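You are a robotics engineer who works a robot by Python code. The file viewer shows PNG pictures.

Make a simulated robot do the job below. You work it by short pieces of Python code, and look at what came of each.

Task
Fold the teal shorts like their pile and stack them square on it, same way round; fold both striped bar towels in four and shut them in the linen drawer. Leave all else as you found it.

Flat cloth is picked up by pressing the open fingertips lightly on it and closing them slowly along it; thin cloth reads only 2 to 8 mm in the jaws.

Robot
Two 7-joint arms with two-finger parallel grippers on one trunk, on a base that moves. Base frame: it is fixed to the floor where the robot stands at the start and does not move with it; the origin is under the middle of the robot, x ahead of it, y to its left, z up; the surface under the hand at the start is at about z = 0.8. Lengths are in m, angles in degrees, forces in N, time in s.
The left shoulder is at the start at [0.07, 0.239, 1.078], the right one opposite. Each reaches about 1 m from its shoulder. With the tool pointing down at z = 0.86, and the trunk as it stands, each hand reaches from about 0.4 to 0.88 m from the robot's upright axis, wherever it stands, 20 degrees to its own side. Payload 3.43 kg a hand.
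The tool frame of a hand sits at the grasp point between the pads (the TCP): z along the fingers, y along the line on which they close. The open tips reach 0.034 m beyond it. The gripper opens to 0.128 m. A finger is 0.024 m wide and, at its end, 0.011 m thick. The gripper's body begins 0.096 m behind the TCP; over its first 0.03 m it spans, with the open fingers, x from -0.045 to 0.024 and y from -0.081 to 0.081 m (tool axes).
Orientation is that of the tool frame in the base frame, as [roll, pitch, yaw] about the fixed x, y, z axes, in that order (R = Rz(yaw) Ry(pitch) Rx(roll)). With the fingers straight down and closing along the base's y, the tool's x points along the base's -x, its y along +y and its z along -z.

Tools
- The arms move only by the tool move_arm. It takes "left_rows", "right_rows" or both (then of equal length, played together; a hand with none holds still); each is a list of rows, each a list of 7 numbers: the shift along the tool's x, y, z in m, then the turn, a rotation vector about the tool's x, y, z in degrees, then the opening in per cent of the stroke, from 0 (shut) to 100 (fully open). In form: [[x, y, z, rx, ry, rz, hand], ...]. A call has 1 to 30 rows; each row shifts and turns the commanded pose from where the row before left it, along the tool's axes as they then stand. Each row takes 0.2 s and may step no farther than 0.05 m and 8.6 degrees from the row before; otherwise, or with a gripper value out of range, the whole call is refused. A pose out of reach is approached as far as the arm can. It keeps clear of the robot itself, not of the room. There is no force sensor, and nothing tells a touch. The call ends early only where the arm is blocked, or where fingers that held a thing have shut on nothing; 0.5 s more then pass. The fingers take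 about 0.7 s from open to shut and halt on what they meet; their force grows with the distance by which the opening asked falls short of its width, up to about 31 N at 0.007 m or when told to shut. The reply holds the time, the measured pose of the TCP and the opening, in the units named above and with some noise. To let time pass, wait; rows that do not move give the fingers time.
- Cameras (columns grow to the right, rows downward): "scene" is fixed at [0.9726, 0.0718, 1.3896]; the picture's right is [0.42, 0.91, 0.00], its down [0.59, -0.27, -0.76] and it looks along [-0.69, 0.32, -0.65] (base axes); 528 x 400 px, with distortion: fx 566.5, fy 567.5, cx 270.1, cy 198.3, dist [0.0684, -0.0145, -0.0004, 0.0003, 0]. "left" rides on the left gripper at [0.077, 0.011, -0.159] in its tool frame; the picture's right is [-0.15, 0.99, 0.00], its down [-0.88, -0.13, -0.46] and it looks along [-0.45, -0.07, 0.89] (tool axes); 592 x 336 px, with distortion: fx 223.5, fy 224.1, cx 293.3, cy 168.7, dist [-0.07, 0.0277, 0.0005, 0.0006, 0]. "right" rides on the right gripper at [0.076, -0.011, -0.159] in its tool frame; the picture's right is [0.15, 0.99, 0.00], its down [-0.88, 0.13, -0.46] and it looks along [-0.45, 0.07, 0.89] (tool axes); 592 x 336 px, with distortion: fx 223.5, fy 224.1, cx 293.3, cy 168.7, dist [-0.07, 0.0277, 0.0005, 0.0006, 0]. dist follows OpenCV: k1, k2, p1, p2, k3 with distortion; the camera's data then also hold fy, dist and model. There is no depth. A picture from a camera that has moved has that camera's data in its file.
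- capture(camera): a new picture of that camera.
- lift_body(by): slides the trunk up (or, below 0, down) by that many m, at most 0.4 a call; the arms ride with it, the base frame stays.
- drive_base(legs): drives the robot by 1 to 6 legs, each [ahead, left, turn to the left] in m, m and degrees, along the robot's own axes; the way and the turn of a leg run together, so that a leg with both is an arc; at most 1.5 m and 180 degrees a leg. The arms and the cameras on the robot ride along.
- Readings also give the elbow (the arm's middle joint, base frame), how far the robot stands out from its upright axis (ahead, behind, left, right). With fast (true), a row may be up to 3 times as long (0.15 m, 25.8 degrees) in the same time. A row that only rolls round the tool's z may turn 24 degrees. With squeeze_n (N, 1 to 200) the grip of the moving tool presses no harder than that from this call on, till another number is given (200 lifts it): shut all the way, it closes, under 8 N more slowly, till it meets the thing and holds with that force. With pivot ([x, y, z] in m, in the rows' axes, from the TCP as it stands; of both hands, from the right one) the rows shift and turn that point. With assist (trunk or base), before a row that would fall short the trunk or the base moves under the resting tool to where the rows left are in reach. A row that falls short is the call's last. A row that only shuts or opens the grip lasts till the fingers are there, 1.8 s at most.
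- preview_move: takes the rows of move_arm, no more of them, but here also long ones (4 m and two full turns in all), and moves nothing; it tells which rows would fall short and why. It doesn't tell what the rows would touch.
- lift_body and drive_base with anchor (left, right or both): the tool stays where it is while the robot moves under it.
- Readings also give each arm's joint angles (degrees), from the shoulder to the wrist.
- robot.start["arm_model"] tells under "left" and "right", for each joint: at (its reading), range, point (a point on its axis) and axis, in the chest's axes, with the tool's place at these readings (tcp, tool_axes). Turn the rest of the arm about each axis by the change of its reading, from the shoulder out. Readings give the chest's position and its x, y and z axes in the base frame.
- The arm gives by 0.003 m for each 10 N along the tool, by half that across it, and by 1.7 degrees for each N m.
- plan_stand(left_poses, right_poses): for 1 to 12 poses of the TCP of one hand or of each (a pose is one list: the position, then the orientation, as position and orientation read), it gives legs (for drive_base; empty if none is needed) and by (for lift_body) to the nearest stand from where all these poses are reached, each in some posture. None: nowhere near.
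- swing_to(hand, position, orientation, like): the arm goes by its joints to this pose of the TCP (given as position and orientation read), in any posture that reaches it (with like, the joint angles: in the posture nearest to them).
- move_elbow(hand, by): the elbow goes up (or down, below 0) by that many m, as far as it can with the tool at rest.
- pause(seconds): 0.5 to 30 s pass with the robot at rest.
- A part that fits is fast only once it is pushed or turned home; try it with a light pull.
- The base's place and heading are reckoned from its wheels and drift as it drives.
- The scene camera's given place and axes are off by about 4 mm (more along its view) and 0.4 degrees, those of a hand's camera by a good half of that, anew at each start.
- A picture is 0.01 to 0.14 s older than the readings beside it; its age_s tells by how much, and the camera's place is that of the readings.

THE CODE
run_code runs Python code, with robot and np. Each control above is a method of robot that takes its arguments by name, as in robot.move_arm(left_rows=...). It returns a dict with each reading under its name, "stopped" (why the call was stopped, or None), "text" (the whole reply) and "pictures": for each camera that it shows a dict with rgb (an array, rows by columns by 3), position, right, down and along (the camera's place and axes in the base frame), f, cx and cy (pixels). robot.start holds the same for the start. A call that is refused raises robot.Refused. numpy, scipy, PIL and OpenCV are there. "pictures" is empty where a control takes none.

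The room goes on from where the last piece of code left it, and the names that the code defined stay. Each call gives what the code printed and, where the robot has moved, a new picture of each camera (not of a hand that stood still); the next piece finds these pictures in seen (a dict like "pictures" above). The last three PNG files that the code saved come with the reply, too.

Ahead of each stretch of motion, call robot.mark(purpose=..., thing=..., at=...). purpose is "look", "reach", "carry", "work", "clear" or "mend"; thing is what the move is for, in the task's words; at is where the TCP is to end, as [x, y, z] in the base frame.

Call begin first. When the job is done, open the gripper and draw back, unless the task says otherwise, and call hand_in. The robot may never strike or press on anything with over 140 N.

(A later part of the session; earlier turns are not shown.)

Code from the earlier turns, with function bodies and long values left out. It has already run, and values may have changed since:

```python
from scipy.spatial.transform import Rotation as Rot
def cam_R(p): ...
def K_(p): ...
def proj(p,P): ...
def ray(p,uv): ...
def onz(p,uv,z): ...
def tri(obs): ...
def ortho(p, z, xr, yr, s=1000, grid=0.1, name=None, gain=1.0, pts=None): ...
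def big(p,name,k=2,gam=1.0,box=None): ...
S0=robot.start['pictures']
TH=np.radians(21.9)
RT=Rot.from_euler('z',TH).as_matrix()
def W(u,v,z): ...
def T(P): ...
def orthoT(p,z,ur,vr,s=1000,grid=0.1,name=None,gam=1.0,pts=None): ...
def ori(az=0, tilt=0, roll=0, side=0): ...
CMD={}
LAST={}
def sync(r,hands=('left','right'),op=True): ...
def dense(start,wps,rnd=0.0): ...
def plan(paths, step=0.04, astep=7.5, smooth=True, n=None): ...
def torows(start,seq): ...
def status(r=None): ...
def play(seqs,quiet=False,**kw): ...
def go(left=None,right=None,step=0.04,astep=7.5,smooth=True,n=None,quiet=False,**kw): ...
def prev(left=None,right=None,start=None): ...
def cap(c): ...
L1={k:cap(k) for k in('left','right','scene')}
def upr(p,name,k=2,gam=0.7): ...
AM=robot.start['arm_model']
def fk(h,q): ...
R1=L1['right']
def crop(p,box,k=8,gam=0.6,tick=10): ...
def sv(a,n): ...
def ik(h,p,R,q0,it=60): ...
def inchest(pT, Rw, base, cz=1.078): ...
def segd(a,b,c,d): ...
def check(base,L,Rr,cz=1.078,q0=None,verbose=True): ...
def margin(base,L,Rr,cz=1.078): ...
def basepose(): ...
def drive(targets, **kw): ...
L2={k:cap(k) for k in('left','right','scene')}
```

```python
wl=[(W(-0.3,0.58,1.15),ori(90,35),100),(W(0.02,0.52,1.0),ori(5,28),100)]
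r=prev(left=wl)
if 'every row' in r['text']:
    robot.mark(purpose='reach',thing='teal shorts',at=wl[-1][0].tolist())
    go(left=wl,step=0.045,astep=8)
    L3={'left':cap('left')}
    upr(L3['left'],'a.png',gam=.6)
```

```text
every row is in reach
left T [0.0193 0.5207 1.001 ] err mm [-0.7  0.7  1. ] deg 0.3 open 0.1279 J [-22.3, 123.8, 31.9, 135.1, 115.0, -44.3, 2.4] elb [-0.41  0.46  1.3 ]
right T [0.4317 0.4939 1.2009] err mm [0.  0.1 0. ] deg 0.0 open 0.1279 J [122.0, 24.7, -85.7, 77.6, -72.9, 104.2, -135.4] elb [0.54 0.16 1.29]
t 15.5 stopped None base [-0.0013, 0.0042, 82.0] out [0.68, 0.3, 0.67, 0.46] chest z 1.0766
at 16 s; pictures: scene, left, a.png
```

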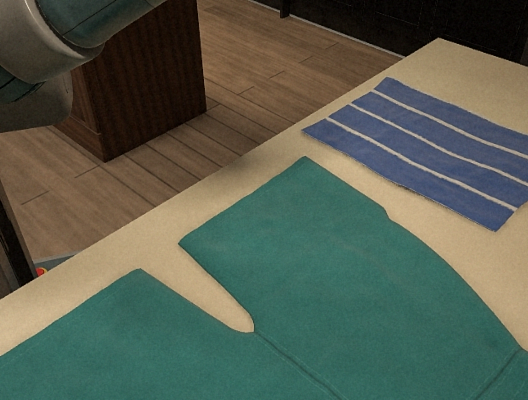

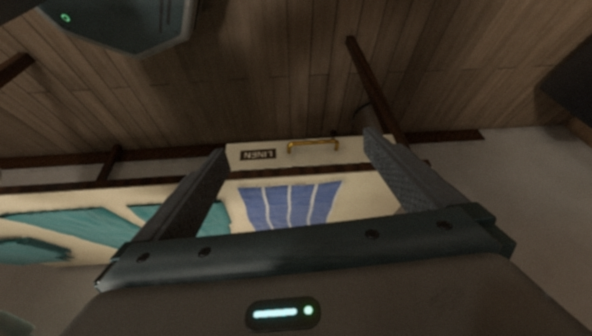

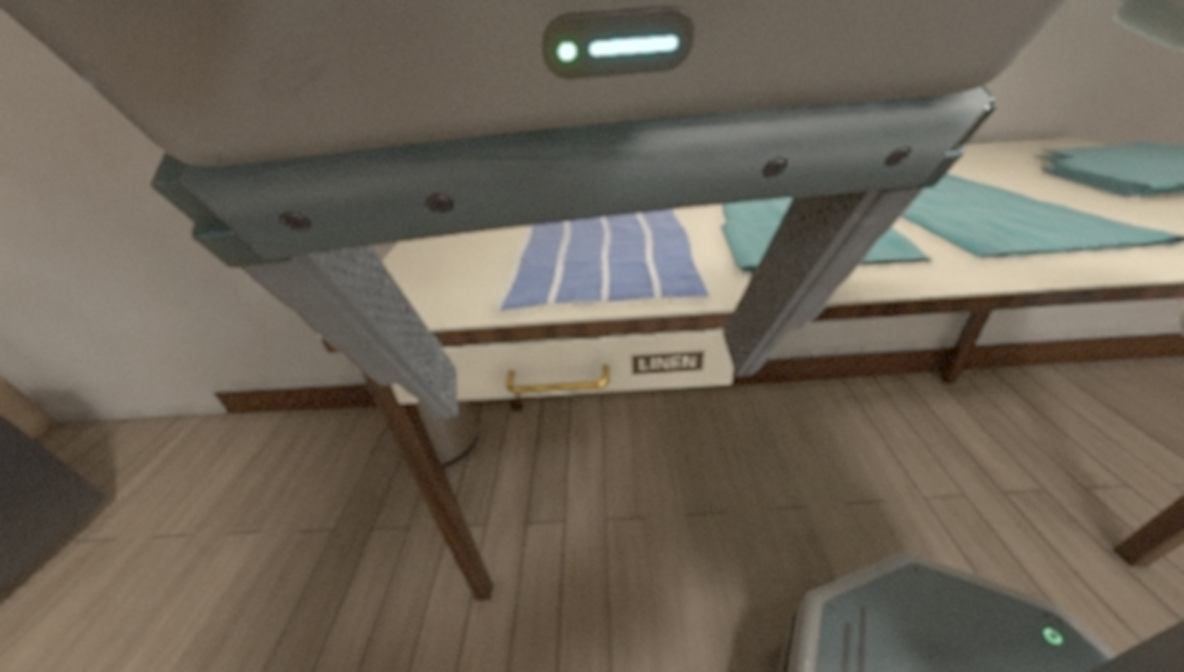

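```python
p=L3['left']
def flip(uv): return [(591.5-(u+0.5)/2+0.0,335.5-(v+0.5)/2) for u,v in uv]
print('legs',T(onz(p,flip([(483,600),(1132,565),(950,383),(516,408)]),0)).round(3))
for z in(0.15,0.2,0.25): print('base',z,T(onz(p,flip([(810,595),(905,560),(1030,592),(1110,650),(790,665)]),z)).round(2).tolist())
sv(crop(p,(215,120,410,215),7,0.6),'a.png');sv(crop(L2['right'],(300,20,380,120),8,0.7),'b.png')
orthoT(L2['right'],0.802,(0.25,1.1),(0.3,0.98),s=1400,name='c.png',grid=0.05,gam=.8);
```

```text
legs [[ 0.374  0.847  0.   ]
 [ 0.338 -0.681  0.   ]
 [ 0.969 -0.703  0.   ]
 [ 1.024  0.834  0.   ]]
base 0.15 [[0.27, 0.14, 0.15], [0.32, -0.09, 0.15], [0.24, -0.29, 0.15], [0.14, -0.34, 0.15], [0.15, 0.22, 0.15]]
base 0.2 [[0.25, 0.16, 0.2], [0.29, -0.06, 0.2], [0.22, -0.24, 0.2], [0.13, -0.29, 0.2], [0.14, 0.24, 0.2]]
base 0.25 [[0.23, 0.18, 0.25], [0.27, -0.02, 0.25], [0.2, -0.2, 0.25], [0.12, -0.25, 0.25], [0.12, 0.25, 0.25]]
at 16 s; pictures: a.png, b.png, c.png
```

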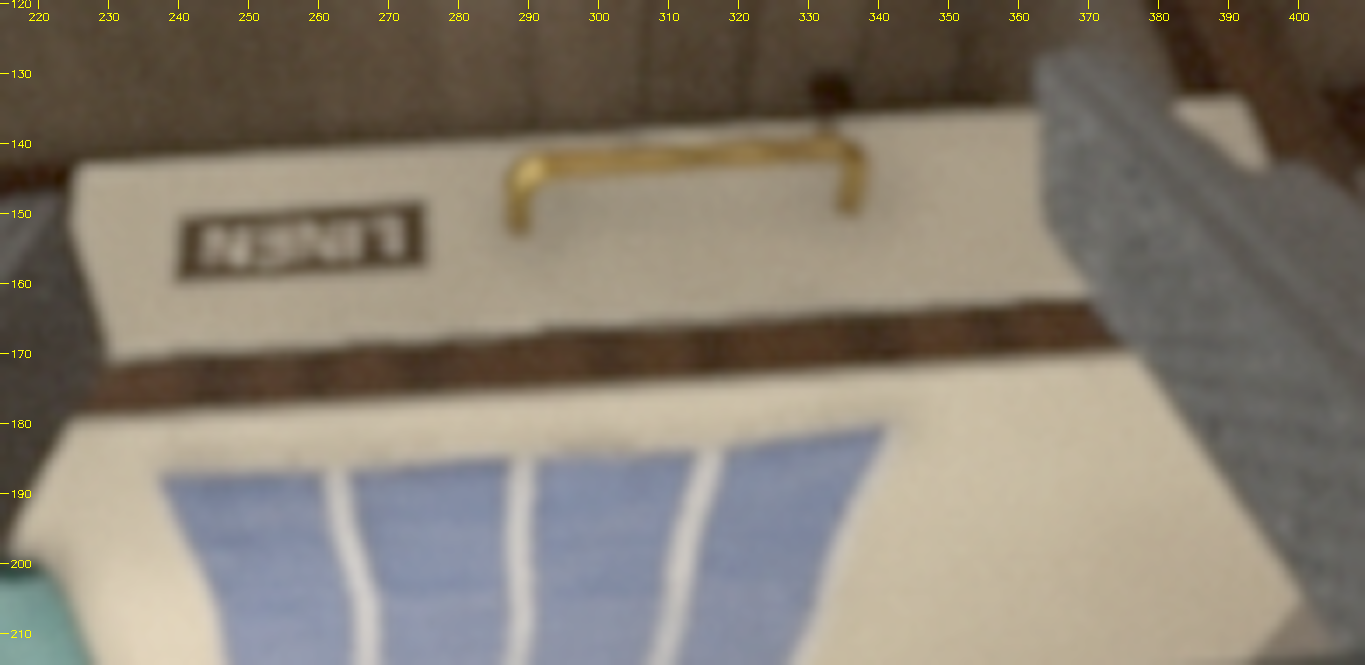

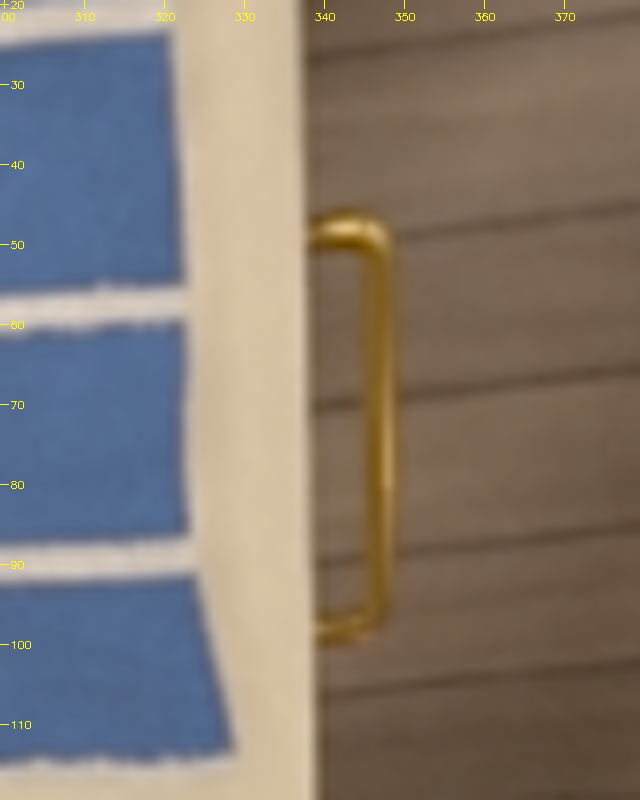

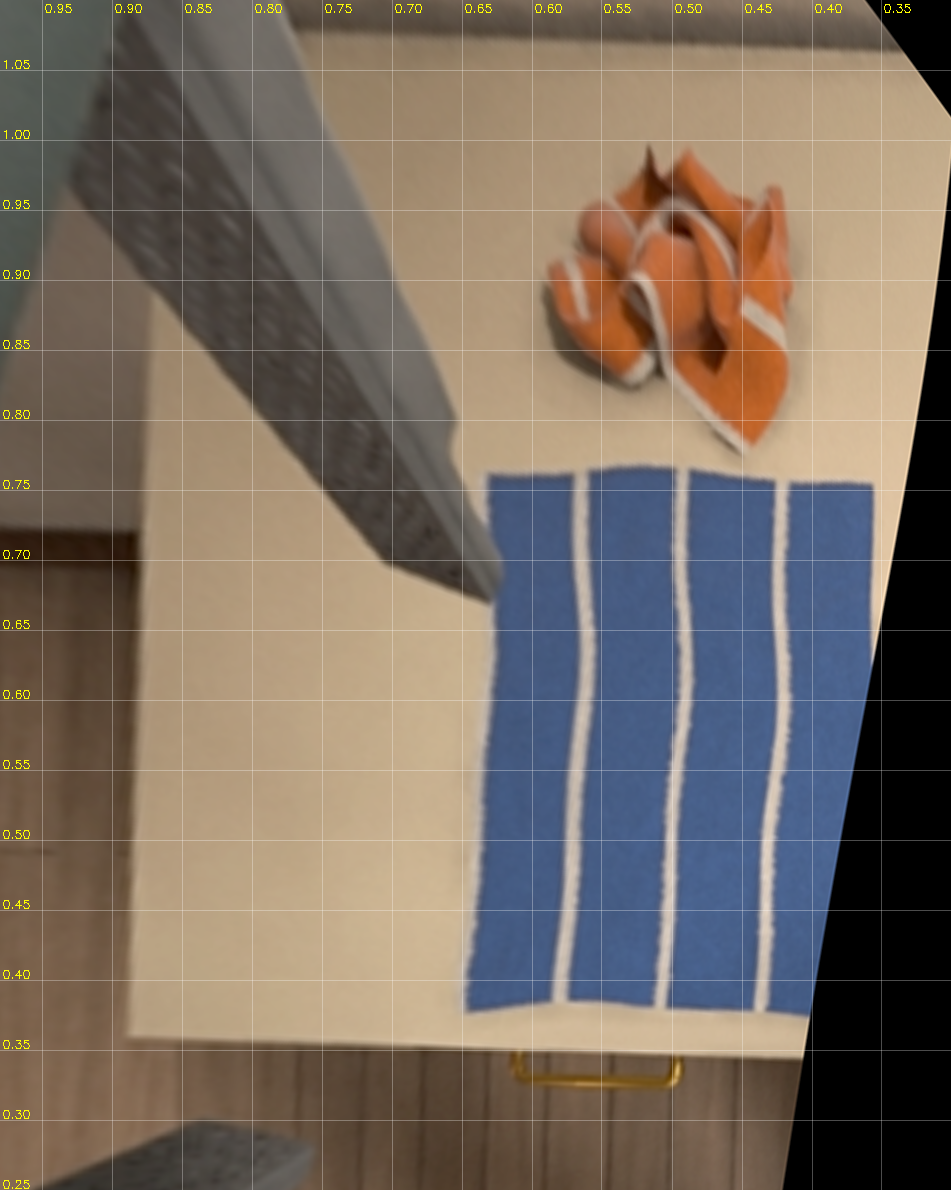

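```python
TH0=TH;RT0=RT.copy();OFF=np.zeros(3)
def W(u,v,z): return RT@(np.array([u,v,z],float)-OFF)
def T(P): return np.array(P,float)@RT+OFF
def TV(d): return np.array(d,float)@RT
def toT(p,scene=False):
    q=dict(p);Rm=RT0 if scene else RT
    q['position']=np.array(p['position'])@Rm+(0 if scene else OFF)
    for k in('right','down','along'): q[k]=np.array(p[k])@Rm
    return q
def capT(c): return toT(cap(c),c=='scene')
def fix(dth,du,dv,about=(0,0)):
    # what seemed to be at P is truly at Rz(dth)(P-about)+about+(du,dv)
    global TH,RT,OFF
    Rz=Rot.from_euler('z',dth,degrees=True).as_matrix();c=np.array([*about,0.])
    TH=TH-np.radians(dth);RT=Rot.from_euler('z',TH).as_matrix();OFF=Rz@(OFF-c)+c+[du,dv,0]
def oT(p,z,ur,vr,s=1000,grid=0.05,name=None,gam=0.8,pts=None):
    q=dict(p)
    if gam!=1: q['rgb']=(255*(p['rgb']/255.)**gam).astype(np.uint8)
    return ortho(q,z,ur,vr,s,grid,name,1.0,pts)
def status(r=None):
    r=r or LAST
    for h in('left','right'):
        if h+'_position' in r:
            e=np.array(r[h+'_position'])-CMD[h][0]
            a=np.degrees((CMD[h][1].inv()*Rot.from_euler('xyz',r[h+'_orientation'],degrees=True)).magnitude())
            print(h,'T',T(r[h+'_position']).round(4),'err mm',(TV(e)*1000).round(1),'deg %.1f'%a,'open',r[h+'_opening'],'J',np.round(r[h+'_joint angles']).astype(int).tolist(),'elb',T(r[h+'_elbow']).round(2))
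    print('t',r['time'],'stopped',r['stopped'],'base',basepose().round(3),'chest z',r['chest position'][2])
PILE=[toT(R1),toT(S0['right'])];SC0=toT(L1['scene'],True)
fix(1.7,0,0.004)
L2r=toT(L2['right']);L3l=toT(L3['left'])
print(basepose())
for n,a,b in[('h right',(346,48.5),(289.5,143.5)),('h left',(346,97.5),(336,140.5)),('towel nl',(329,114),(341,180.5))]:
    X,e=tri([(L2r,a),(L3l,b)]);print(n,X.round(4),np.round(e,4))
print('edge',onz(L2r,[(337.5,20),(339,120),(340,181)],.8).round(3),onz(L3l,[(226,179.3),(376,170),(100,186),(5,192)],.8).round(3))
print('legs',onz(L3l,flip([(483,600),(1132,565),(1117,548)]),0).round(3))
hd=61.8
for b,L,Rr in[((0,-0.2,hd),((0.453,0.315,0.835),ori(90,0)),((0.884,0.195,0.835),ori(90,0))),
 ((0,-0.2,hd),((0.478,0.22,1.0),ori(90,25)),((0.86,0.135,0.94),ori(90,25))),
 ((0,-0.46,hd),((0.478,-0.04,1.0),ori(90,25)),((0.86,-0.125,0.94),ori(90,25))),
 ((0,-0.62,hd),((0.478,-0.2,1.0),ori(90,25)),((0.86,-0.125,0.94),ori(90,25))),
 ((0,-0.62,hd),((0.478,-0.29,0.85),ori(90,25)),((0.86,-0.17,0.85),ori(90,30))),
 ((0,-0.62,hd),((0.453,-0.31,0.85),ori(90,25)),((0.884,-0.19,0.85),ori(90,30))),
 ((0,-0.62,hd),((0.628,-0.02,0.84),ori(90,0)),((0.628,-0.26,0.84),ori(90,0)))]:
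    check(b,L,Rr)
```

```text
[2.30211506e-04 8.39055835e-03 6.18000000e+01]
h right [0.2998 0.5305 0.7149] [0.0016 0.0016]
h left [0.3001 0.6568 0.7146] [0.0019 0.0019]
towel nl [0.3574 0.6614 0.8029] [0.0007 0.0007]
edge [[0.33  0.456 0.8  ]
 [0.332 0.684 0.8  ]
 [0.332 0.901 0.8  ]] [[ 0.322  0.37   0.8  ]
 [ 0.322  0.745  0.8  ]
 [ 0.318  0.054  0.8  ]
 [ 0.318 -0.172  0.8  ]]
legs [[ 0.349  0.862  0.   ]
 [ 0.358 -0.666  0.   ]
 [ 0.397 -0.673  0.   ]]
(0, -0.2, 61.8) l e0.000 q[88, -11, -87, 52, 86, -91, 91] w[0.66, -0.16, -0.01] r e0.013 q[89, 36, -85, 20, 86, -90, -44] w[0.75, -0.59, -0.01] d 0.33
(0, -0.2, 61.8) l e0.000 q[104, -20, -86, 64, 79, -104, 109] w[0.5, -0.27, 0.14] r e0.000 q[89, 64, -75, 65, 95, -81, -28] w[0.61, -0.65, 0.08] d 0.37
(0, -0.46, 61.8) l e0.000 q[104, -20, -86, 64, 79, -104, 109] w[0.5, -0.27, 0.14] r e0.000 q[89, 64, -75, 65, 95, -81, -28] w[0.61, -0.65, 0.08] d 0.37
(0, -0.62, 61.8) l e0.000 q[104, -20, -86, 64, 79, -104, 109] w[0.5, -0.27, 0.14] r e0.000 q[94, 35, -75, 21, 92, -80, -43] w[0.75, -0.57, 0.08] d 0.22
(0, -0.62, 61.8) l e0.034 q[79, -23, -80, 75, 56, -114, 122] w[0.44, -0.3, -0.02] r e0.000 q[81, 50, -73, 48, 96, -68, -34] w[0.7, -0.6, -0.02] d 0.23
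(0, -0.62, 61.8) l e0.014 q[92, -23, -94, 81, 75, -102, 132] w[0.4, -0.29, -0.01] r e0.000 q[81, 51, -73, 43, 97, -69, -40] w[0.69, -0.63, -0.02] d 0.21
(0, -0.62, 61.8) l e0.182 q[88, -16, -87, 24, 85, -86, 77] w[0.76, -0.1, -0.01] r e0.000 q[86, 56, -85, 96, 88, -92, 12] w[0.61, -0.39, -0.0] d 0.24
at 16 s; pictures: none, as the robot has not moved
```

```python
def okb(b,L,Rr):
    out,d=check(b,L,Rr,verbose=False)
    return all(o[1]<0.001 for o in out.values()) and d>0.2 and all(o[0][3]>22 for o in out.values()) and out['left'][0][1]>-21
def window(hd,L,Rr,ub=0.0,vs=np.arange(-1.3,0.3,0.025)):
    v=[x for x in vs if abs(x-(Rr[0][1]-0.35))<0.45 and okb((ub,x,hd),L,Rr)]
    return (round(min(v),3),round(max(v),3)) if v else None
for hd in(45,50,55,62):
    print(hd,'pinch',window(hd,((0.453,0.315,0.835),ori(90,0)),((0.884,0.195,0.835),ori(90,0))),
      'lift',window(hd,((0.478,0.22,1.0),ori(90,15)),((0.86,0.135,0.94),ori(90,25))),
      'mid',window(hd,((0.478,-0.17,1.0),ori(90,15)),((0.86,-0.125,0.94),ori(90,25))),
      'end15',window(hd,((0.478,-0.29,0.85),ori(90,15)),((0.86,-0.17,0.85),ori(90,30))),
      'end0',window(hd,((0.478,-0.29,0.85),ori(90,0)),((0.86,-0.17,0.85),ori(90,20))),
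      'pinch2',window(hd,((0.628,-0.02,0.84),ori(90,0)),((0.628,-0.26,0.84),ori(90,0))))
```

```text
45 pinch (np.float64(-0.05), np.float64(0.225)) lift (np.float64(-0.25), np.float64(0.05)) mid (np.float64(-0.5), np.float64(-0.325)) end15 (np.float64(-0.575), np.float64(-0.45)) end0 (np.float64(-0.525), np.float64(-0.4)) pinch2 None
50 pinch (np.float64(-0.075), np.float64(0.2)) lift (np.float64(-0.275), np.float64(-0.0)) mid (np.float64(-0.525), np.float64(-0.375)) end15 (np.float64(-0.6), np.float64(-0.5)) end0 (np.float64(-0.575), np.float64(-0.45)) pinch2 None
55 pinch (np.float64(-0.125), np.float64(0.15)) lift (np.float64(-0.3), np.float64(-0.05)) mid (np.float64(-0.575), np.float64(-0.425)) end15 (np.float64(-0.625), np.float64(-0.55)) end0 (np.float64(-0.6), np.float64(-0.5)) pinch2 None
62 pinch (np.float64(-0.15), np.float64(0.05)) lift (np.float64(-0.35), np.float64(-0.175)) mid (np.float64(-0.6), np.float64(-0.55)) end15 (np.float64(-0.675), np.float64(-0.675)) end0 (np.float64(-0.65), np.float64(-0.6)) pinch2 None
at 16 s; pictures: none, as the robot has not moved
```

```python
robot.mark(purpose='reach',thing='teal shorts',at=W(0.884,0.195,0.95).tolist())
r=drive([(0.0,-0.10,54.5)])
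def az_of(h):
    R=(Rot.from_euler('z',-TH)*CMD[h][1]).as_matrix();return np.degrees(np.arctan2(-R[1,0],-R[0,0]))
print(az_of('left'),az_of('right'))
wl=[(W(0.25,0.38,1.0),ori(45,14),70),(W(0.453,0.315,0.95),ori(90,0),39)]
wr=[(W(0.70,0.26,1.1),ori(-15,6),70),(W(0.87,0.195,0.97),ori(-90,0),39)]
prev(left=wl,right=wr)
```

```text
left T [0.0702 0.4123 1.    ] err mm [0. 0. 0.] deg 0.0 open 0.1279 J [-22, 124, 32, 135, 115, -44, 2] elb [-0.37  0.39  1.3 ]
right T [0.4783 0.3459 1.2003] err mm [0. 0. 0.] deg 0.0 open 0.1279 J [122, 25, -86, 78, -73, 104, -136] elb [0.55 0.01 1.29]
t 17.4 stopped None base [ 3.00e-03 -1.05e-01  5.49e+01] chest z 1.0766
base T [ 3.00e-03 -1.05e-01  5.49e+01]
-0.3999999999999794 66.60000000000001
left hand would fall short: row 1, 2 (row 1: joint 1, 2 at its end (1 is at the shoulder); short by 0.022 m and 6.0 degrees; the last pose is in reach with the trunk moved by 0.05 m; with assist the robot looks for a place from which the rows are in reach)
at 17 s; pictures: scene, right, left
```

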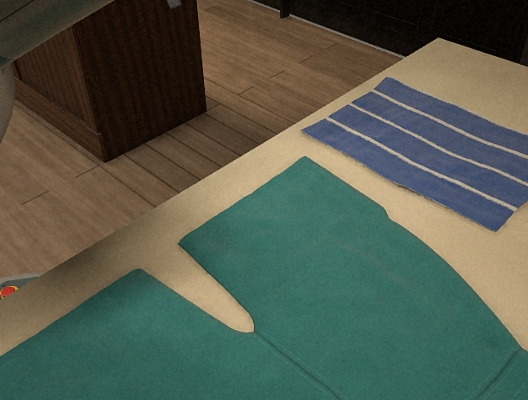

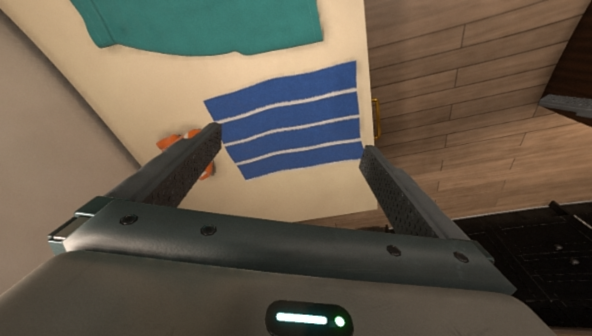

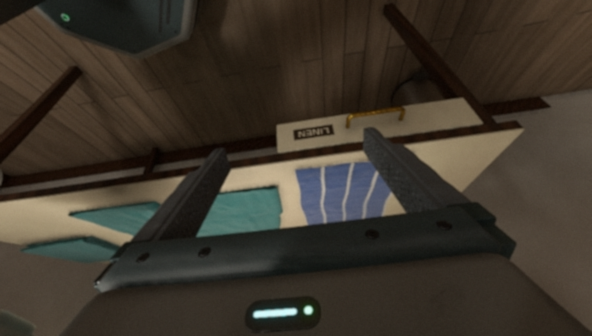

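```python
P4={k:capT(k) for k in('left','right','scene')}
oT(P4['right'],0.802,(0.27,1.1),(0.1,0.95),s=1300,name='a.png');
sv(crop(P4['right'],(50,0,390,130),4,0.8),'b.png')
```

```text
at 17 s; pictures: a.png, b.png
```

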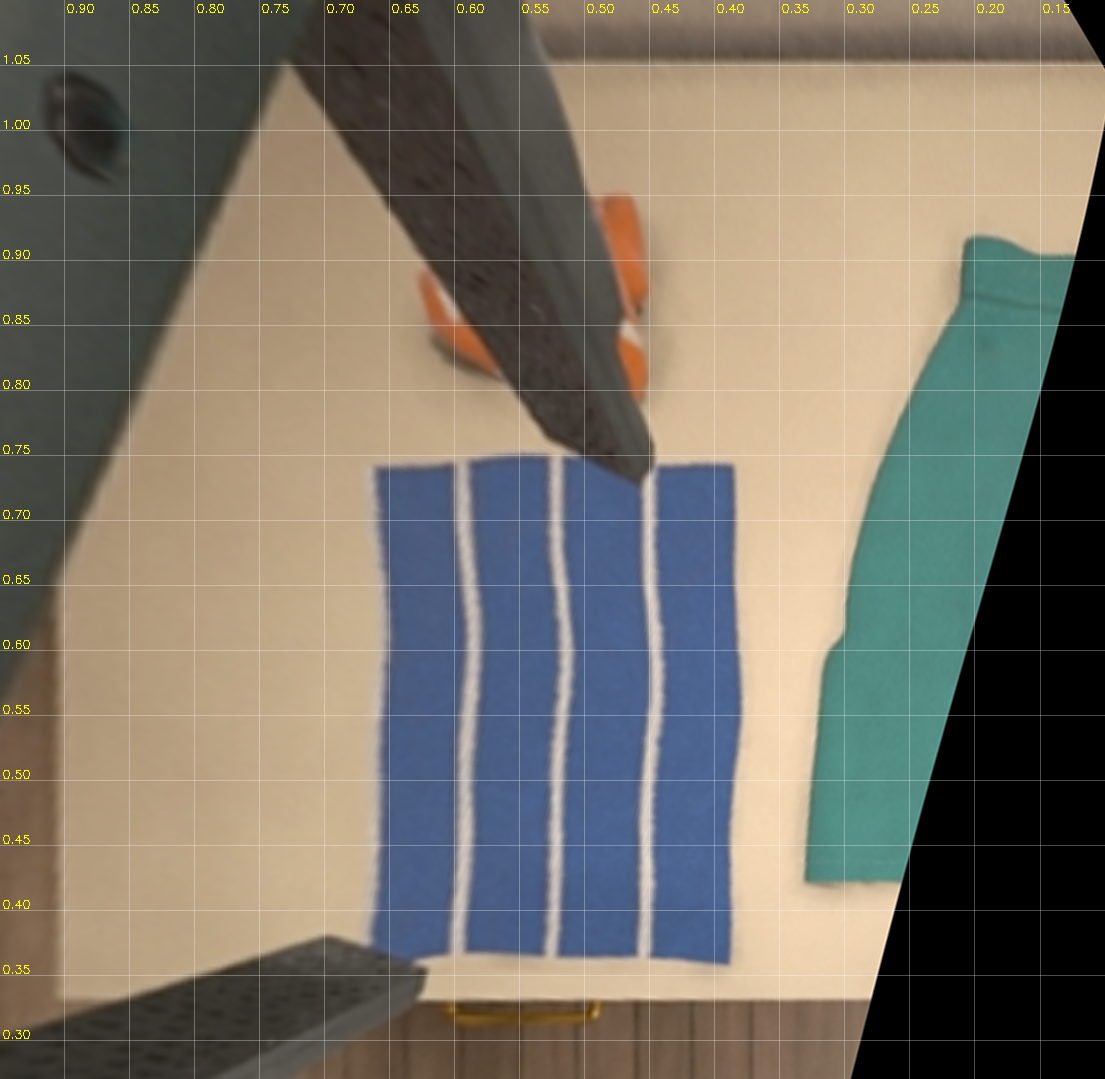

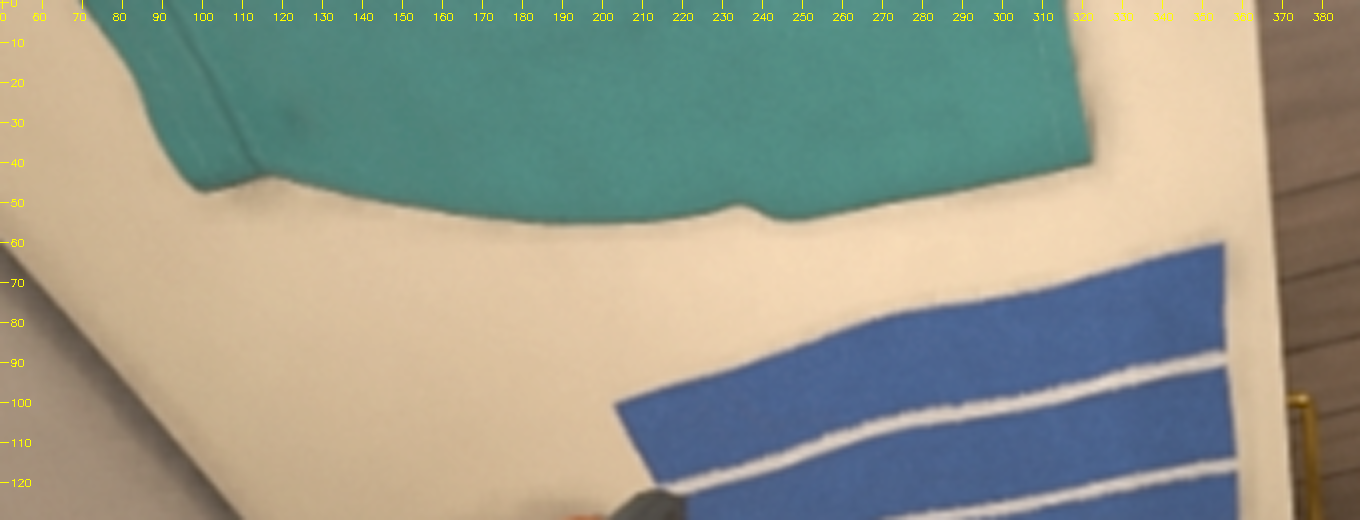

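```python
def swing(h,p,R,like=None):
    kw=dict(hand=h,position=list(map(float,p)),orientation=R.as_euler('xyz',degrees=True).tolist())
    if like is not None: kw['like']=list(map(float,like))
    r=robot.swing_to(**kw);LAST.update({k:v for k,v in r.items() if k!='pictures'})
    if r['stopped']: print(r['text']);sync(r,(h,))
    else: CMD[h]=[np.array(p),R,CMD[h][2]]
    status(r);return r
wr=[(W(0.70,0.26,1.1),ori(-15,6),70),(W(0.872,0.19,0.93),ori(-90,0),39)]
robot.mark(purpose='reach',thing='teal shorts, waist corner',at=wr[-1][0].tolist())
go(right=wr,step=.045,astep=8)
robot.mark(purpose='reach',thing='teal shorts, hem corner',at=W(0.455,0.312,0.95).tolist())
swing('left',W(0.455,0.312,0.95),ori(90,0),like=[92,5,-87,75,86,-95,105])
P5={k:capT(k) for k in('left','right','scene')}
oT(P5['right'],0.804,(0.6,1.1),(-0.25,0.35),s=1500,name='a.png');oT(P5['left'],0.804,(0.25,0.75),(0.1,0.7),s=1500,name='b.png');
```

```text
left T [0.0709 0.411  1.0008] err mm [ 0.7 -1.3  0.8] deg 0.1 open 0.1279 J [-22, 124, 32, 135, 115, -44, 2] elb [-0.37  0.39  1.3 ]
right T [0.8729 0.1892 0.9295] err mm [ 0.9 -0.8 -0.5] deg 0.2 open 0.0515 J [104, 41, -110, 40, -75, 91, -38] elb [ 0.64 -0.06  1.15]
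t 22.3 stopped None base [ 3.00e-03 -1.05e-01  5.49e+01] chest z 1.0771
Traceback (most recent call last):
  File "code21", line 13, in <module>
    swing('left',W(0.455,0.312,0.95),ori(90,0),like=[92,5,-87,75,86,-95,105])
    ~~~~~^^^^^^^^^^^^^^^^^^^^^^^^^^^^^^^^^^^^^^^^^^^^^^^^^^^^^^^^^^^^^^^^^^^^
  File "code21", line 5, in swing
    r=robot.swing_to(**kw);LAST.update({k:v for k,v in r.items() if k!='pictures'})
Refused: it found no way there; nothing moved
at 22 s; pictures: scene, right
```

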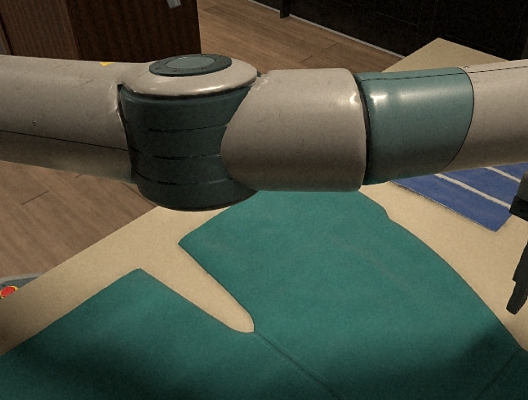

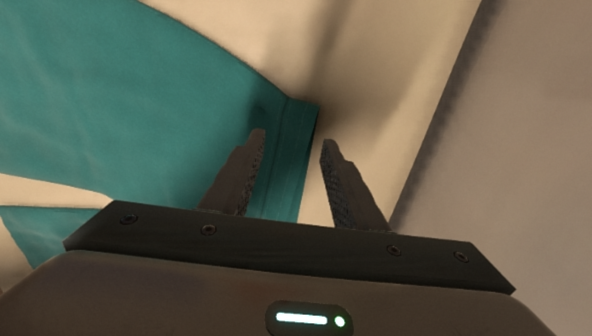

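```python
def tcpT(h,q,b=None):
    b=basepose() if b is None else b;Rb=Rot.from_euler('z',b[2],degrees=True).as_matrix()
    p,R,pts,_=fk(h,q);f=lambda x:(x+[0.0036,0.0025,0])@Rb.T+[b[0],b[1],LAST['chest position'][2]]
    return f(p),Rb@R,f(pts)
q0=np.array(LAST['left_joint angles']);b=basepose()
def jpath(h,q0,q1,n=11):
    P=np.array([tcpT(h,q0+(q1-q0)*s)[0] for s in np.linspace(0,1,n)])
    d=(P[-1]-P[0]);d/=np.linalg.norm(d);e=P-P[0];dev=np.linalg.norm(e-np.outer(e@d,d),axis=1).max()
    return P,dev,min(P[0,2],P[-1,2])-P[:,2].min()
for pt,o in[((0.455,0.312,0.95),ori(90,0)),((0.42,0.33,1.0),ori(90,0)),((0.35,0.45,1.0),ori(70,0)),((0.3,0.5,1.0),ori(60,10))]:
  for seed in([92,5,-87,75,86,-95,105],[110,10,-120,75,110,-95,105],[60,10,-60,75,60,-95,105],[125,20,-140,75,120,-95,105]):
    p,R=inchest(pt,o,b);q1,e,_=ik('left',p,R,seed);P,dev,sink=jpath('left',q0,q1)
    print(pt,q1.round(0),'e %.3f dev %.2f sink %.2f'%(e,dev,sink))
p,R=inchest((0.455,0.312,0.95),ori(90,0),b);q1,e,_=ik('left',p,R,[92,5,-87,75,86,-95,105]);print(jpath('left',q0,q1)[0].round(2))
```

```text
(0.455, 0.312, 0.95) [ 96.  -3. -82.  73.  94. -99. 112.] e 0.000 dev 0.20 sink 0.09
(0.455, 0.312, 0.95) [ 110.   -4. -104.   73.  114.  -82.  108.] e 0.000 dev 0.17 sink 0.05
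(0.455, 0.312, 0.95) [  84.   -7.  -62.   73.   75. -115.  110.] e 0.000 dev 0.23 sink 0.12
(0.455, 0.312, 0.95) [ 117.   -6. -115.   73.  125.  -74.  103.] e 0.000 dev 0.16 sink 0.04
(0.42, 0.33, 1.0) [  99.    2.  -79.   77.   97. -103.  112.] e 0.000 dev 0.18 sink 0.10
(0.42, 0.33, 1.0) [ 115.    2. -103.   77.  117.  -84.  107.] e 0.000 dev 0.15 sink 0.07
(0.42, 0.33, 1.0) [  90.   -1.  -64.   77.   85. -115.  113.] e 0.000 dev 0.20 sink 0.12
(0.42, 0.33, 1.0) [ 122.   -1. -114.   77.  128.  -77.  102.] e 0.000 dev 0.13 sink 0.06
(0.35, 0.45, 1.0) [  99.   15.  -80.   78.   97. -103.   80.] e 0.000 dev 0.20 sink 0.10
(0.35, 0.45, 1.0) [ 113.   14. -104.   78.  114.  -87.   76.] e 0.000 dev 0.17 sink 0.09
(0.35, 0.45, 1.0) [  90.   12.  -64.   78.   85. -115.   80.] e 0.000 dev 0.22 sink 0.11
(0.35, 0.45, 1.0) [ 120.   12. -116.   78.  123.  -80.   72.] e 0.000 dev 0.16 sink 0.09
(0.3, 0.5, 1.0) [100.  25. -82.  90.  90. -99.  70.] e 0.000 dev 0.19 sink 0.09
(0.3, 0.5, 1.0) [ 116.   24. -107.   90.  105.  -81.   68.] e 0.000 dev 0.17 sink 0.08
(0.3, 0.5, 1.0) [  87.   21.  -60.   90.   76. -115.   68.] e 0.000 dev 0.22 sink 0.10
(0.3, 0.5, 1.0) [ 123.   21. -119.   90.  113.  -72.   65.] e 0.000 dev 0.16 sink 0.08
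[[ 0.07  0.41  1.  ]
 [ 0.01  0.49  1.02]
 [-0.03  0.54  1.  ]
 [-0.04  0.57  0.95]
 [ 0.    0.58  0.91]
 [ 0.08  0.56  0.87]
 [ 0.18  0.53  0.86]
 [ 0.28  0.48  0.87]
 [ 0.36  0.41  0.89]
 [ 0.42  0.36  0.92]
 [ 0.45  0.31  0.95]]
at 22 s; pictures: none, as the robot has not moved
```

```python
robot.mark(purpose='reach',thing='teal shorts, hem corner',at=W(0.455,0.312,0.95).tolist())
swing('left',W(0.455,0.312,0.95),ori(90,0),like=[118,-6,-117,73,126,-73,103])
P5={k:capT(k) for k in('left','right','scene')}
oT(P5['right'],0.804,(0.6,1.1),(-0.25,0.35),s=1500,name='a.png');oT(P5['left'],0.804,(0.25,0.75),(0.1,0.7),s=1500,name='b.png');
```

```text
Traceback (most recent call last):
  File "code23", line 3, in <module>
    swing('left',W(0.455,0.312,0.95),ori(90,0),like=[118,-6,-117,73,126,-73,103])
    ~~~~~^^^^^^^^^^^^^^^^^^^^^^^^^^^^^^^^^^^^^^^^^^^^^^^^^^^^^^^^^^^^^^^^^^^^^^^^
  File "code21", line 5, in swing
    r=robot.swing_to(**kw);LAST.update({k:v for k,v in r.items() if k!='pictures'})
Refused: it found no way there; nothing moved
at 22 s; pictures: scene
```

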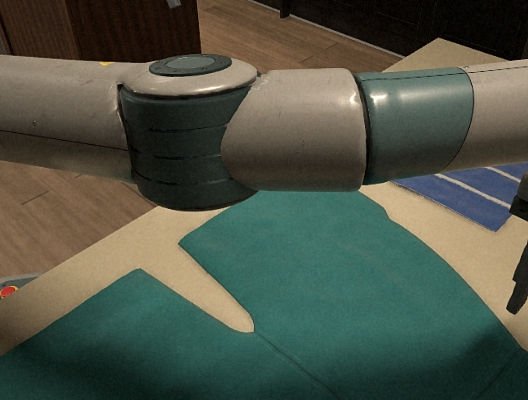

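```python
res=[]
for pt in[(0.1,0.55,0.95),(0.2,0.5,0.95),(0.2,0.45,0.93),(0.3,0.45,0.93),(0.25,0.38,0.95),(0.1,0.45,0.95),(0.0,0.6,0.95),(0.1,0.6,1.0),(0.15,0.42,1.0)]:
  for az in(30,70):
    o=ori(az,0);row=[]
    for seed in([90,25,-87,95,86,-95,60],[110,25,-115,95,105,-85,60],[70,25,-65,95,70,-105,60]):
        p,R=inchest(pt,o,b);q1,e,_=ik('left',p,R,seed);P,dev,sink=jpath('left',q0,q1);row.append(f'{q1[:3].round(0)} e{e:.3f} d{dev:.2f} s{sink:.2f}')
    print(pt,az,*row)
for wl in([(W(0.05,0.58,0.98),ori(30,10),80),(W(0.3,0.5,0.95),ori(60,0),60),(W(0.455,0.312,0.95),ori(90,0),39)],
          [(W(0.15,0.6,0.95),ori(30,10),80),(W(0.455,0.312,0.95),ori(90,0),39)],
          [(W(0.15,0.5,0.88),ori(30,10),80),(W(0.3,0.45,0.93),ori(60,0),60),(W(0.455,0.312,0.95),ori(90,0),39)],
          [(W(0.2,0.6,1.0),ori(30,30),80),(W(0.455,0.312,0.95),ori(90,0),39)]):
    prev(left=wl)
```

```text
(0.1, 0.55, 0.95) 30 [ 96.  49. -82.] e0.000 d0.17 s0.05 [ 116.   48. -111.] e0.000 d0.15 s0.05 [ 80.  46. -59.] e0.000 d0.18 s0.05
(0.1, 0.55, 0.95) 70 [ 95.  49. -81.] e0.000 d0.17 s0.05 [ 118.   47. -114.] e0.000 d0.15 s0.05 [ 80.  46. -59.] e0.000 d0.18 s0.05
(0.2, 0.5, 0.95) 30 [ 96.  36. -82.] e0.000 d0.19 s0.06 [ 113.   35. -108.] e0.000 d0.16 s0.05 [ 82.  33. -61.] e0.000 d0.20 s0.06
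(0.2, 0.5, 0.95) 70 [ 95.  36. -81.] e0.000 d0.19 s0.06 [ 115.   35. -111.] e0.000 d0.16 s0.05 [ 82.  33. -61.] e0.000 d0.20 s0.06
(0.2, 0.45, 0.93) 30 [ 94.  36. -82.] e0.000 d0.16 s0.04 [ 113.   34. -108.] e0.000 d0.14 s0.03 [ 79.  32. -61.] e0.000 d0.18 s0.05
(0.2, 0.45, 0.93) 70 [ 94.  36. -81.] e0.000 d0.16 s0.04 [ 115.   34. -112.] e0.000 d0.14 s0.03 [ 79.  32. -61.] e0.000 d0.18 s0.05
(0.3, 0.45, 0.93) 30 [ 94.  23. -83.] e0.000 d0.18 s0.06 [ 109.   22. -106.] e0.000 d0.16 s0.04 [ 81.  19. -63.] e0.000 d0.21 s0.07
(0.3, 0.45, 0.93) 70 [ 94.  23. -82.] e0.000 d0.19 s0.06 [ 112.   21. -110.] e0.000 d0.16 s0.04 [ 81.  19. -62.] e0.000 d0.21 s0.08
(0.25, 0.38, 0.95) 30 [ 95.  26. -80.] e0.000 d0.12 s0.04 [ 114.   26. -105.] e0.000 d0.10 s0.02 [ 83.  23. -63.] e0.000 d0.14 s0.06
(0.25, 0.38, 0.95) 70 [ 95.  26. -80.] e0.000 d0.12 s0.04 [ 117.   25. -108.] e0.000 d0.10 s0.02 [ 83.  23. -63.] e0.000 d0.14 s0.06
(0.1, 0.45, 0.95) 30 [ 96.  49. -80.] e0.000 d0.15 s0.03 [ 118.   48. -110.] e0.000 d0.14 s0.03 [ 80.  45. -58.] e0.000 d0.16 s0.04
(0.1, 0.45, 0.95) 70 [ 95.  49. -79.] e0.000 d0.15 s0.03 [ 121.   47. -113.] e0.000 d0.14 s0.03 [ 80.  45. -58.] e0.000 d0.16 s0.04
(0.0, 0.6, 0.95) 30 [ 96.  61. -82.] e0.000 d0.12 s0.04 [ 118.   59. -114.] e0.000 d0.11 s0.05 [ 78.  57. -55.] e0.000 d0.12 s0.03
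(0.0, 0.6, 0.95) 70 [ 96.  61. -82.] e0.000 d0.12 s0.04 [ 121.   59. -117.] e0.000 d0.10 s0.06 [ 78.  57. -56.] e0.000 d0.12 s0.03
(0.1, 0.6, 1.0) 30 [100.  47. -81.] e0.000 d0.18 s0.08 [ 117.   46. -109.] e0.000 d0.17 s0.09 [ 90.  45. -65.] e0.000 d0.19 s0.08
(0.1, 0.6, 1.0) 70 [100.  47. -81.] e0.000 d0.18 s0.08 [ 120.   45. -113.] e0.000 d0.16 s0.09 [ 90.  45. -65.] e0.000 d0.19 s0.08
(0.15, 0.42, 1.0) 30 [100.  40. -77.] e0.000 d0.10 s0.06 [ 121.   40. -105.] e0.000 d0.09 s0.05 [ 89.  37. -62.] e0.000 d0.11 s0.06
(0.15, 0.42, 1.0) 70 [100.  40. -77.] e0.000 d0.10 s0.06 [ 123.   39. -109.] e0.000 d0.09 s0.05 [ 89.  37. -62.] e0.000 d0.11 s0.06
left hand would fall short: row 2, 3 (row 2: joint 1, 2 at its end (1 is at the shoulder); short by 0.082 m and 9.0 degrees; another posture of the arm reaches the last pose; with assist the robot looks for a place from which the rows are in reach)
left hand would fall short: row 2 (row 2: joint 1, 2 at its end (1 is at the shoulder); short by 0.301 m and 43.0 degrees; another posture of the arm reaches the last pose; with assist the robot looks for a place from which the rows are in reach)
left hand would fall short: row 2, 3 (row 2: joint 1, 2 at its end (1 is at the shoulder); short by 0.088 m and 17.0 degrees; another posture of the arm reaches the last pose; with assist the robot looks for a place from which the rows are in reach)
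left hand would fall short: row 2 (row 2: joint 1, 2 at its end (1 is at the shoulder); short by 0.268 m and 46.0 degrees; another posture of the arm reaches the last pose; with assist the robot looks for a place from which the rows are in reach)
at 22 s; pictures: scene
```

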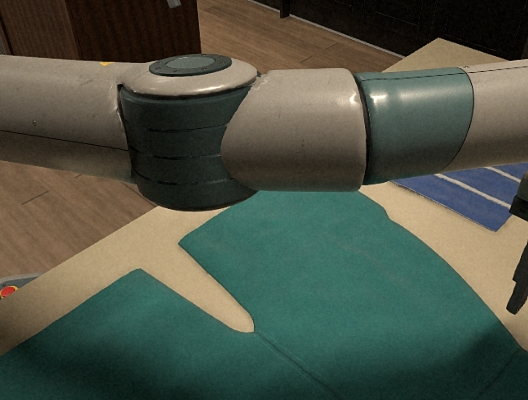

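```python
robot.mark(purpose='reach',thing='teal shorts, hem corner',at=W(0.455,0.312,0.92).tolist())
p,R=inchest((0.25,0.36,0.95),ori(60,0),b);q1,e,_=ik('left',p,R,[105,25,-100,95,100,-90,60]);print(q1,jpath('left',q0,q1)[1:])
swing('left',W(0.25,0.36,0.95),ori(60,0),like=q1)
wl=[(W(0.455,0.312,0.92),ori(90,0),39)]
r=prev(left=wl)
if 'every row' in r['text']:
    go(left=wl)
    P5={k:capT(k) for k in('left','right','scene')}
    oT(P5['right'],0.804,(0.6,1.1),(-0.25,0.35),s=1500,name='a.png');oT(P5['left'],0.804,(0.25,0.75),(0.1,0.7),s=1500,name='b.png');
```

```text
[107.95907574  25.66157126 -96.23258935 110.36222362 105.95527514
 -85.93309006  88.34941913] (np.float64(0.09737683973388547), np.float64(0.024372556952427127))
Traceback (most recent call last):
  File "code25", line 4, in <module>
    swing('left',W(0.25,0.36,0.95),ori(60,0),like=q1)
    ~~~~~^^^^^^^^^^^^^^^^^^^^^^^^^^^^^^^^^^^^^^^^^^^^
  File "code21", line 5, in swing
    r=robot.swing_to(**kw);LAST.update({k:v for k,v in r.items() if k!='pictures'})
Refused: it found no way there; nothing moved
at 22 s; pictures: scene
```

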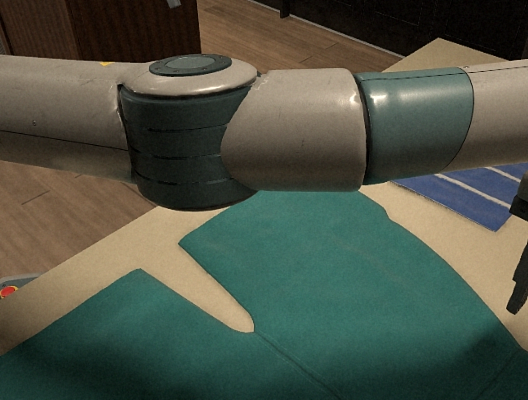

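```python
for s in np.linspace(0,1,9):
    p,R,pts=tcpT('left',q0+(q1-q0)*s);print(p.round(2),'tilt %.0f'%np.degrees(np.arccos(-R[2,2])),'elb',pts[3].round(2))
b=basepose();Rb=Rot.from_euler('z',b[2],degrees=True)
def RB(x,y,z): q=Rb.apply([x,y,0]);return W(b[0]+q[0],b[1]+q[1],z)
fin=(W(0.455,0.312,0.93),ori(90,0),39)
ok=[]
for x,y,z,az,t in[(0.4,0.5,0.9,30,0),(0.4,0.55,0.85,30,0),(0.4,0.45,0.8,30,0),(0.35,0.55,0.9,55,0),(0.45,0.55,0.9,55,0),(0.4,0.6,0.95,55,0),(0.45,0.5,0.9,55,40),(0.45,0.45,0.95,55,55),(0.5,0.5,1.0,40,60),(0.3,0.6,0.9,55,0)]:
    print((x,y,z,az,t),end=' ');r=prev(left=[(RB(x,y,z),ori(az,t),80),(W(0.22,0.42,0.93),ori(70,0),60),fin])
```

```text
[0.07 0.41 1.  ] tilt 28 elb [-0.37  0.39  1.3 ]
[0.   0.46 1.01] tilt 33 elb [-0.45  0.36  1.24]
[-0.03  0.49  0.99] tilt 39 elb [-0.49  0.35  1.15]
[-0.01  0.49  0.95] tilt 44 elb [-0.48  0.37  1.06]
[0.05 0.47 0.93] tilt 47 elb [-0.42  0.41  1.  ]
[0.12 0.43 0.92] tilt 45 elb [-0.34  0.47  0.99]
[0.19 0.39 0.93] tilt 37 elb [-0.24  0.51  1.02]
[0.23 0.36 0.93] tilt 22 elb [-0.14  0.52  1.1 ]
code26:3: RuntimeWarning: invalid value encountered in arccos
  p,R,pts=tcpT('left',q0+(q1-q0)*s);print(p.round(2),'tilt %.0f'%np.degrees(np.arccos(-R[2,2])),'elb',pts[3].round(2))
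[0.25 0.36 0.95] tilt nan elb [-0.06  0.49  1.2 ]
(0.4, 0.5, 0.9, 30, 0) left hand would fall short: row 2, 3 (row 2: joint 1, 2 at its end (1 is at the shoulder); short by 0.018 m and 2.0 degrees; another posture of the arm reaches the last pose; with assist the robot looks for a place from which the rows are in reach)
(0.4, 0.55, 0.85, 30, 0) every row is in reach
(0.4, 0.45, 0.8, 30, 0) left hand would fall short: row 2, 3 (row 2: joint 1, 2 at its end (1 is at the shoulder); short by 0.02 m and 2.0 degrees; another posture of the arm reaches the last pose; with assist the robot looks for a place from which the rows are in reach)
(0.35, 0.55, 0.9, 55, 0) every row is in reach
(0.45, 0.55, 0.9, 55, 0) left hand would fall short: row 2, 3 (row 2: joint 1, 2 at its end (1 is at the shoulder); short by 0.019 m and 1.0 degrees; another posture of the arm reaches the last pose; with assist the robot looks for a place from which the rows are in reach)
(0.4, 0.6, 0.95, 55, 0) every row is in reach
(0.45, 0.5, 0.9, 55, 40) every row is in reach
(0.45, 0.45, 0.95, 55, 55) left hand would fall short: row 1, 2, 3 (row 1: joint 4 at its end (1 is at the shoulder); short by 0.122 m and 36.0 degrees; another posture of the arm reaches the last pose; with assist the robot looks for a place from which the rows are in reach)
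(0.5, 0.5, 1.0, 40, 60) every row is in reach
(0.3, 0.6, 0.9, 55, 0) every row is in reach
at 22 s; pictures: scene
```

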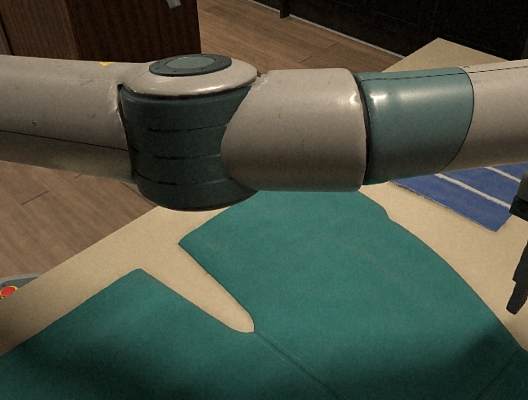

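```python
robot.mark(purpose='reach',thing='teal shorts, hem corner',at=W(0.455,0.312,0.92).tolist())
fin=(W(0.455,0.312,0.92),ori(90,0),39)
done=False
for pt,o in[((0.25,0.38,0.95),ori(30,30)),((0.15,0.42,0.95),ori(10,35))]:
    p,R=inchest(pt,o,b);q1,e,_=ik('left',p,R,[95,35,-90,115,100,-60,40]);print(q1.round(),e,jpath('left',q0,q1)[1:])
    try:
        swing('left',W(*pt),o,like=q1);done=True;break
    except robot.Refused as ex: print(ex)
wl=[fin] if done else [(RB(0.4,0.6,0.95),ori(55,0),80),(W(0.22,0.42,0.93),ori(70,0),60),fin]
r=prev(left=wl)
if 'every row' in r['text']:
    go(left=wl,step=.045,astep=8)
    P5={k:capT(k) for k in('left','right','scene')}
    oT(P5['right'],0.804,(0.6,1.1),(-0.25,0.35),s=1500,name='a.png');oT(P5['left'],0.804,(0.25,0.75),(0.1,0.7),s=1500,name='b.png');
```

```text
[109.  36. -99. 131.  74. -72.  75.] 9.443530939685357e-07 (np.float64(0.09436663295384845), np.float64(0.020079455657611267))
it found no way there; nothing moved
[102.  60. -93. 136.  81. -62.  36.] 3.689878731074624e-07 (np.float64(0.10929071691842632), np.float64(0.006101376885568888))
left T [0.15   0.4197 0.9498] err mm [-0.  -0.3 -0.2] deg 0.2 open 0.1279 J [100, 60, -88, 137, 81, -64, 36] elb [-0.31  0.49  1.12]
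right T [0.8727 0.189  0.9295] err mm [ 0.7 -1.  -0.5] deg 0.1 open 0.0515 J [105, 41, -111, 41, -75, 91, -38] elb [ 0.64 -0.06  1.15]
t 28.7 stopped None base [ 3.00e-03 -1.05e-01  5.49e+01] chest z 1.0755
every row is in reach
left T [0.4547 0.312  0.9197] err mm [-0.3  0.  -0.3] deg 0.2 open 0.0499 J [100, -2, -92, 75, 100, -91, 112] elb [0.13 0.41 1.15]
right T [0.8737 0.1887 0.9291] err mm [ 1.7 -1.3 -0.9] deg 0.2 open 0.0515 J [105, 41, -111, 41, -75, 91, -37] elb [ 0.64 -0.06  1.15]
t 32.3 stopped None base [ 3.00e-03 -1.05e-01  5.49e+01] chest z 1.0765
at 32 s; pictures: scene, left, a.png, b.png
```

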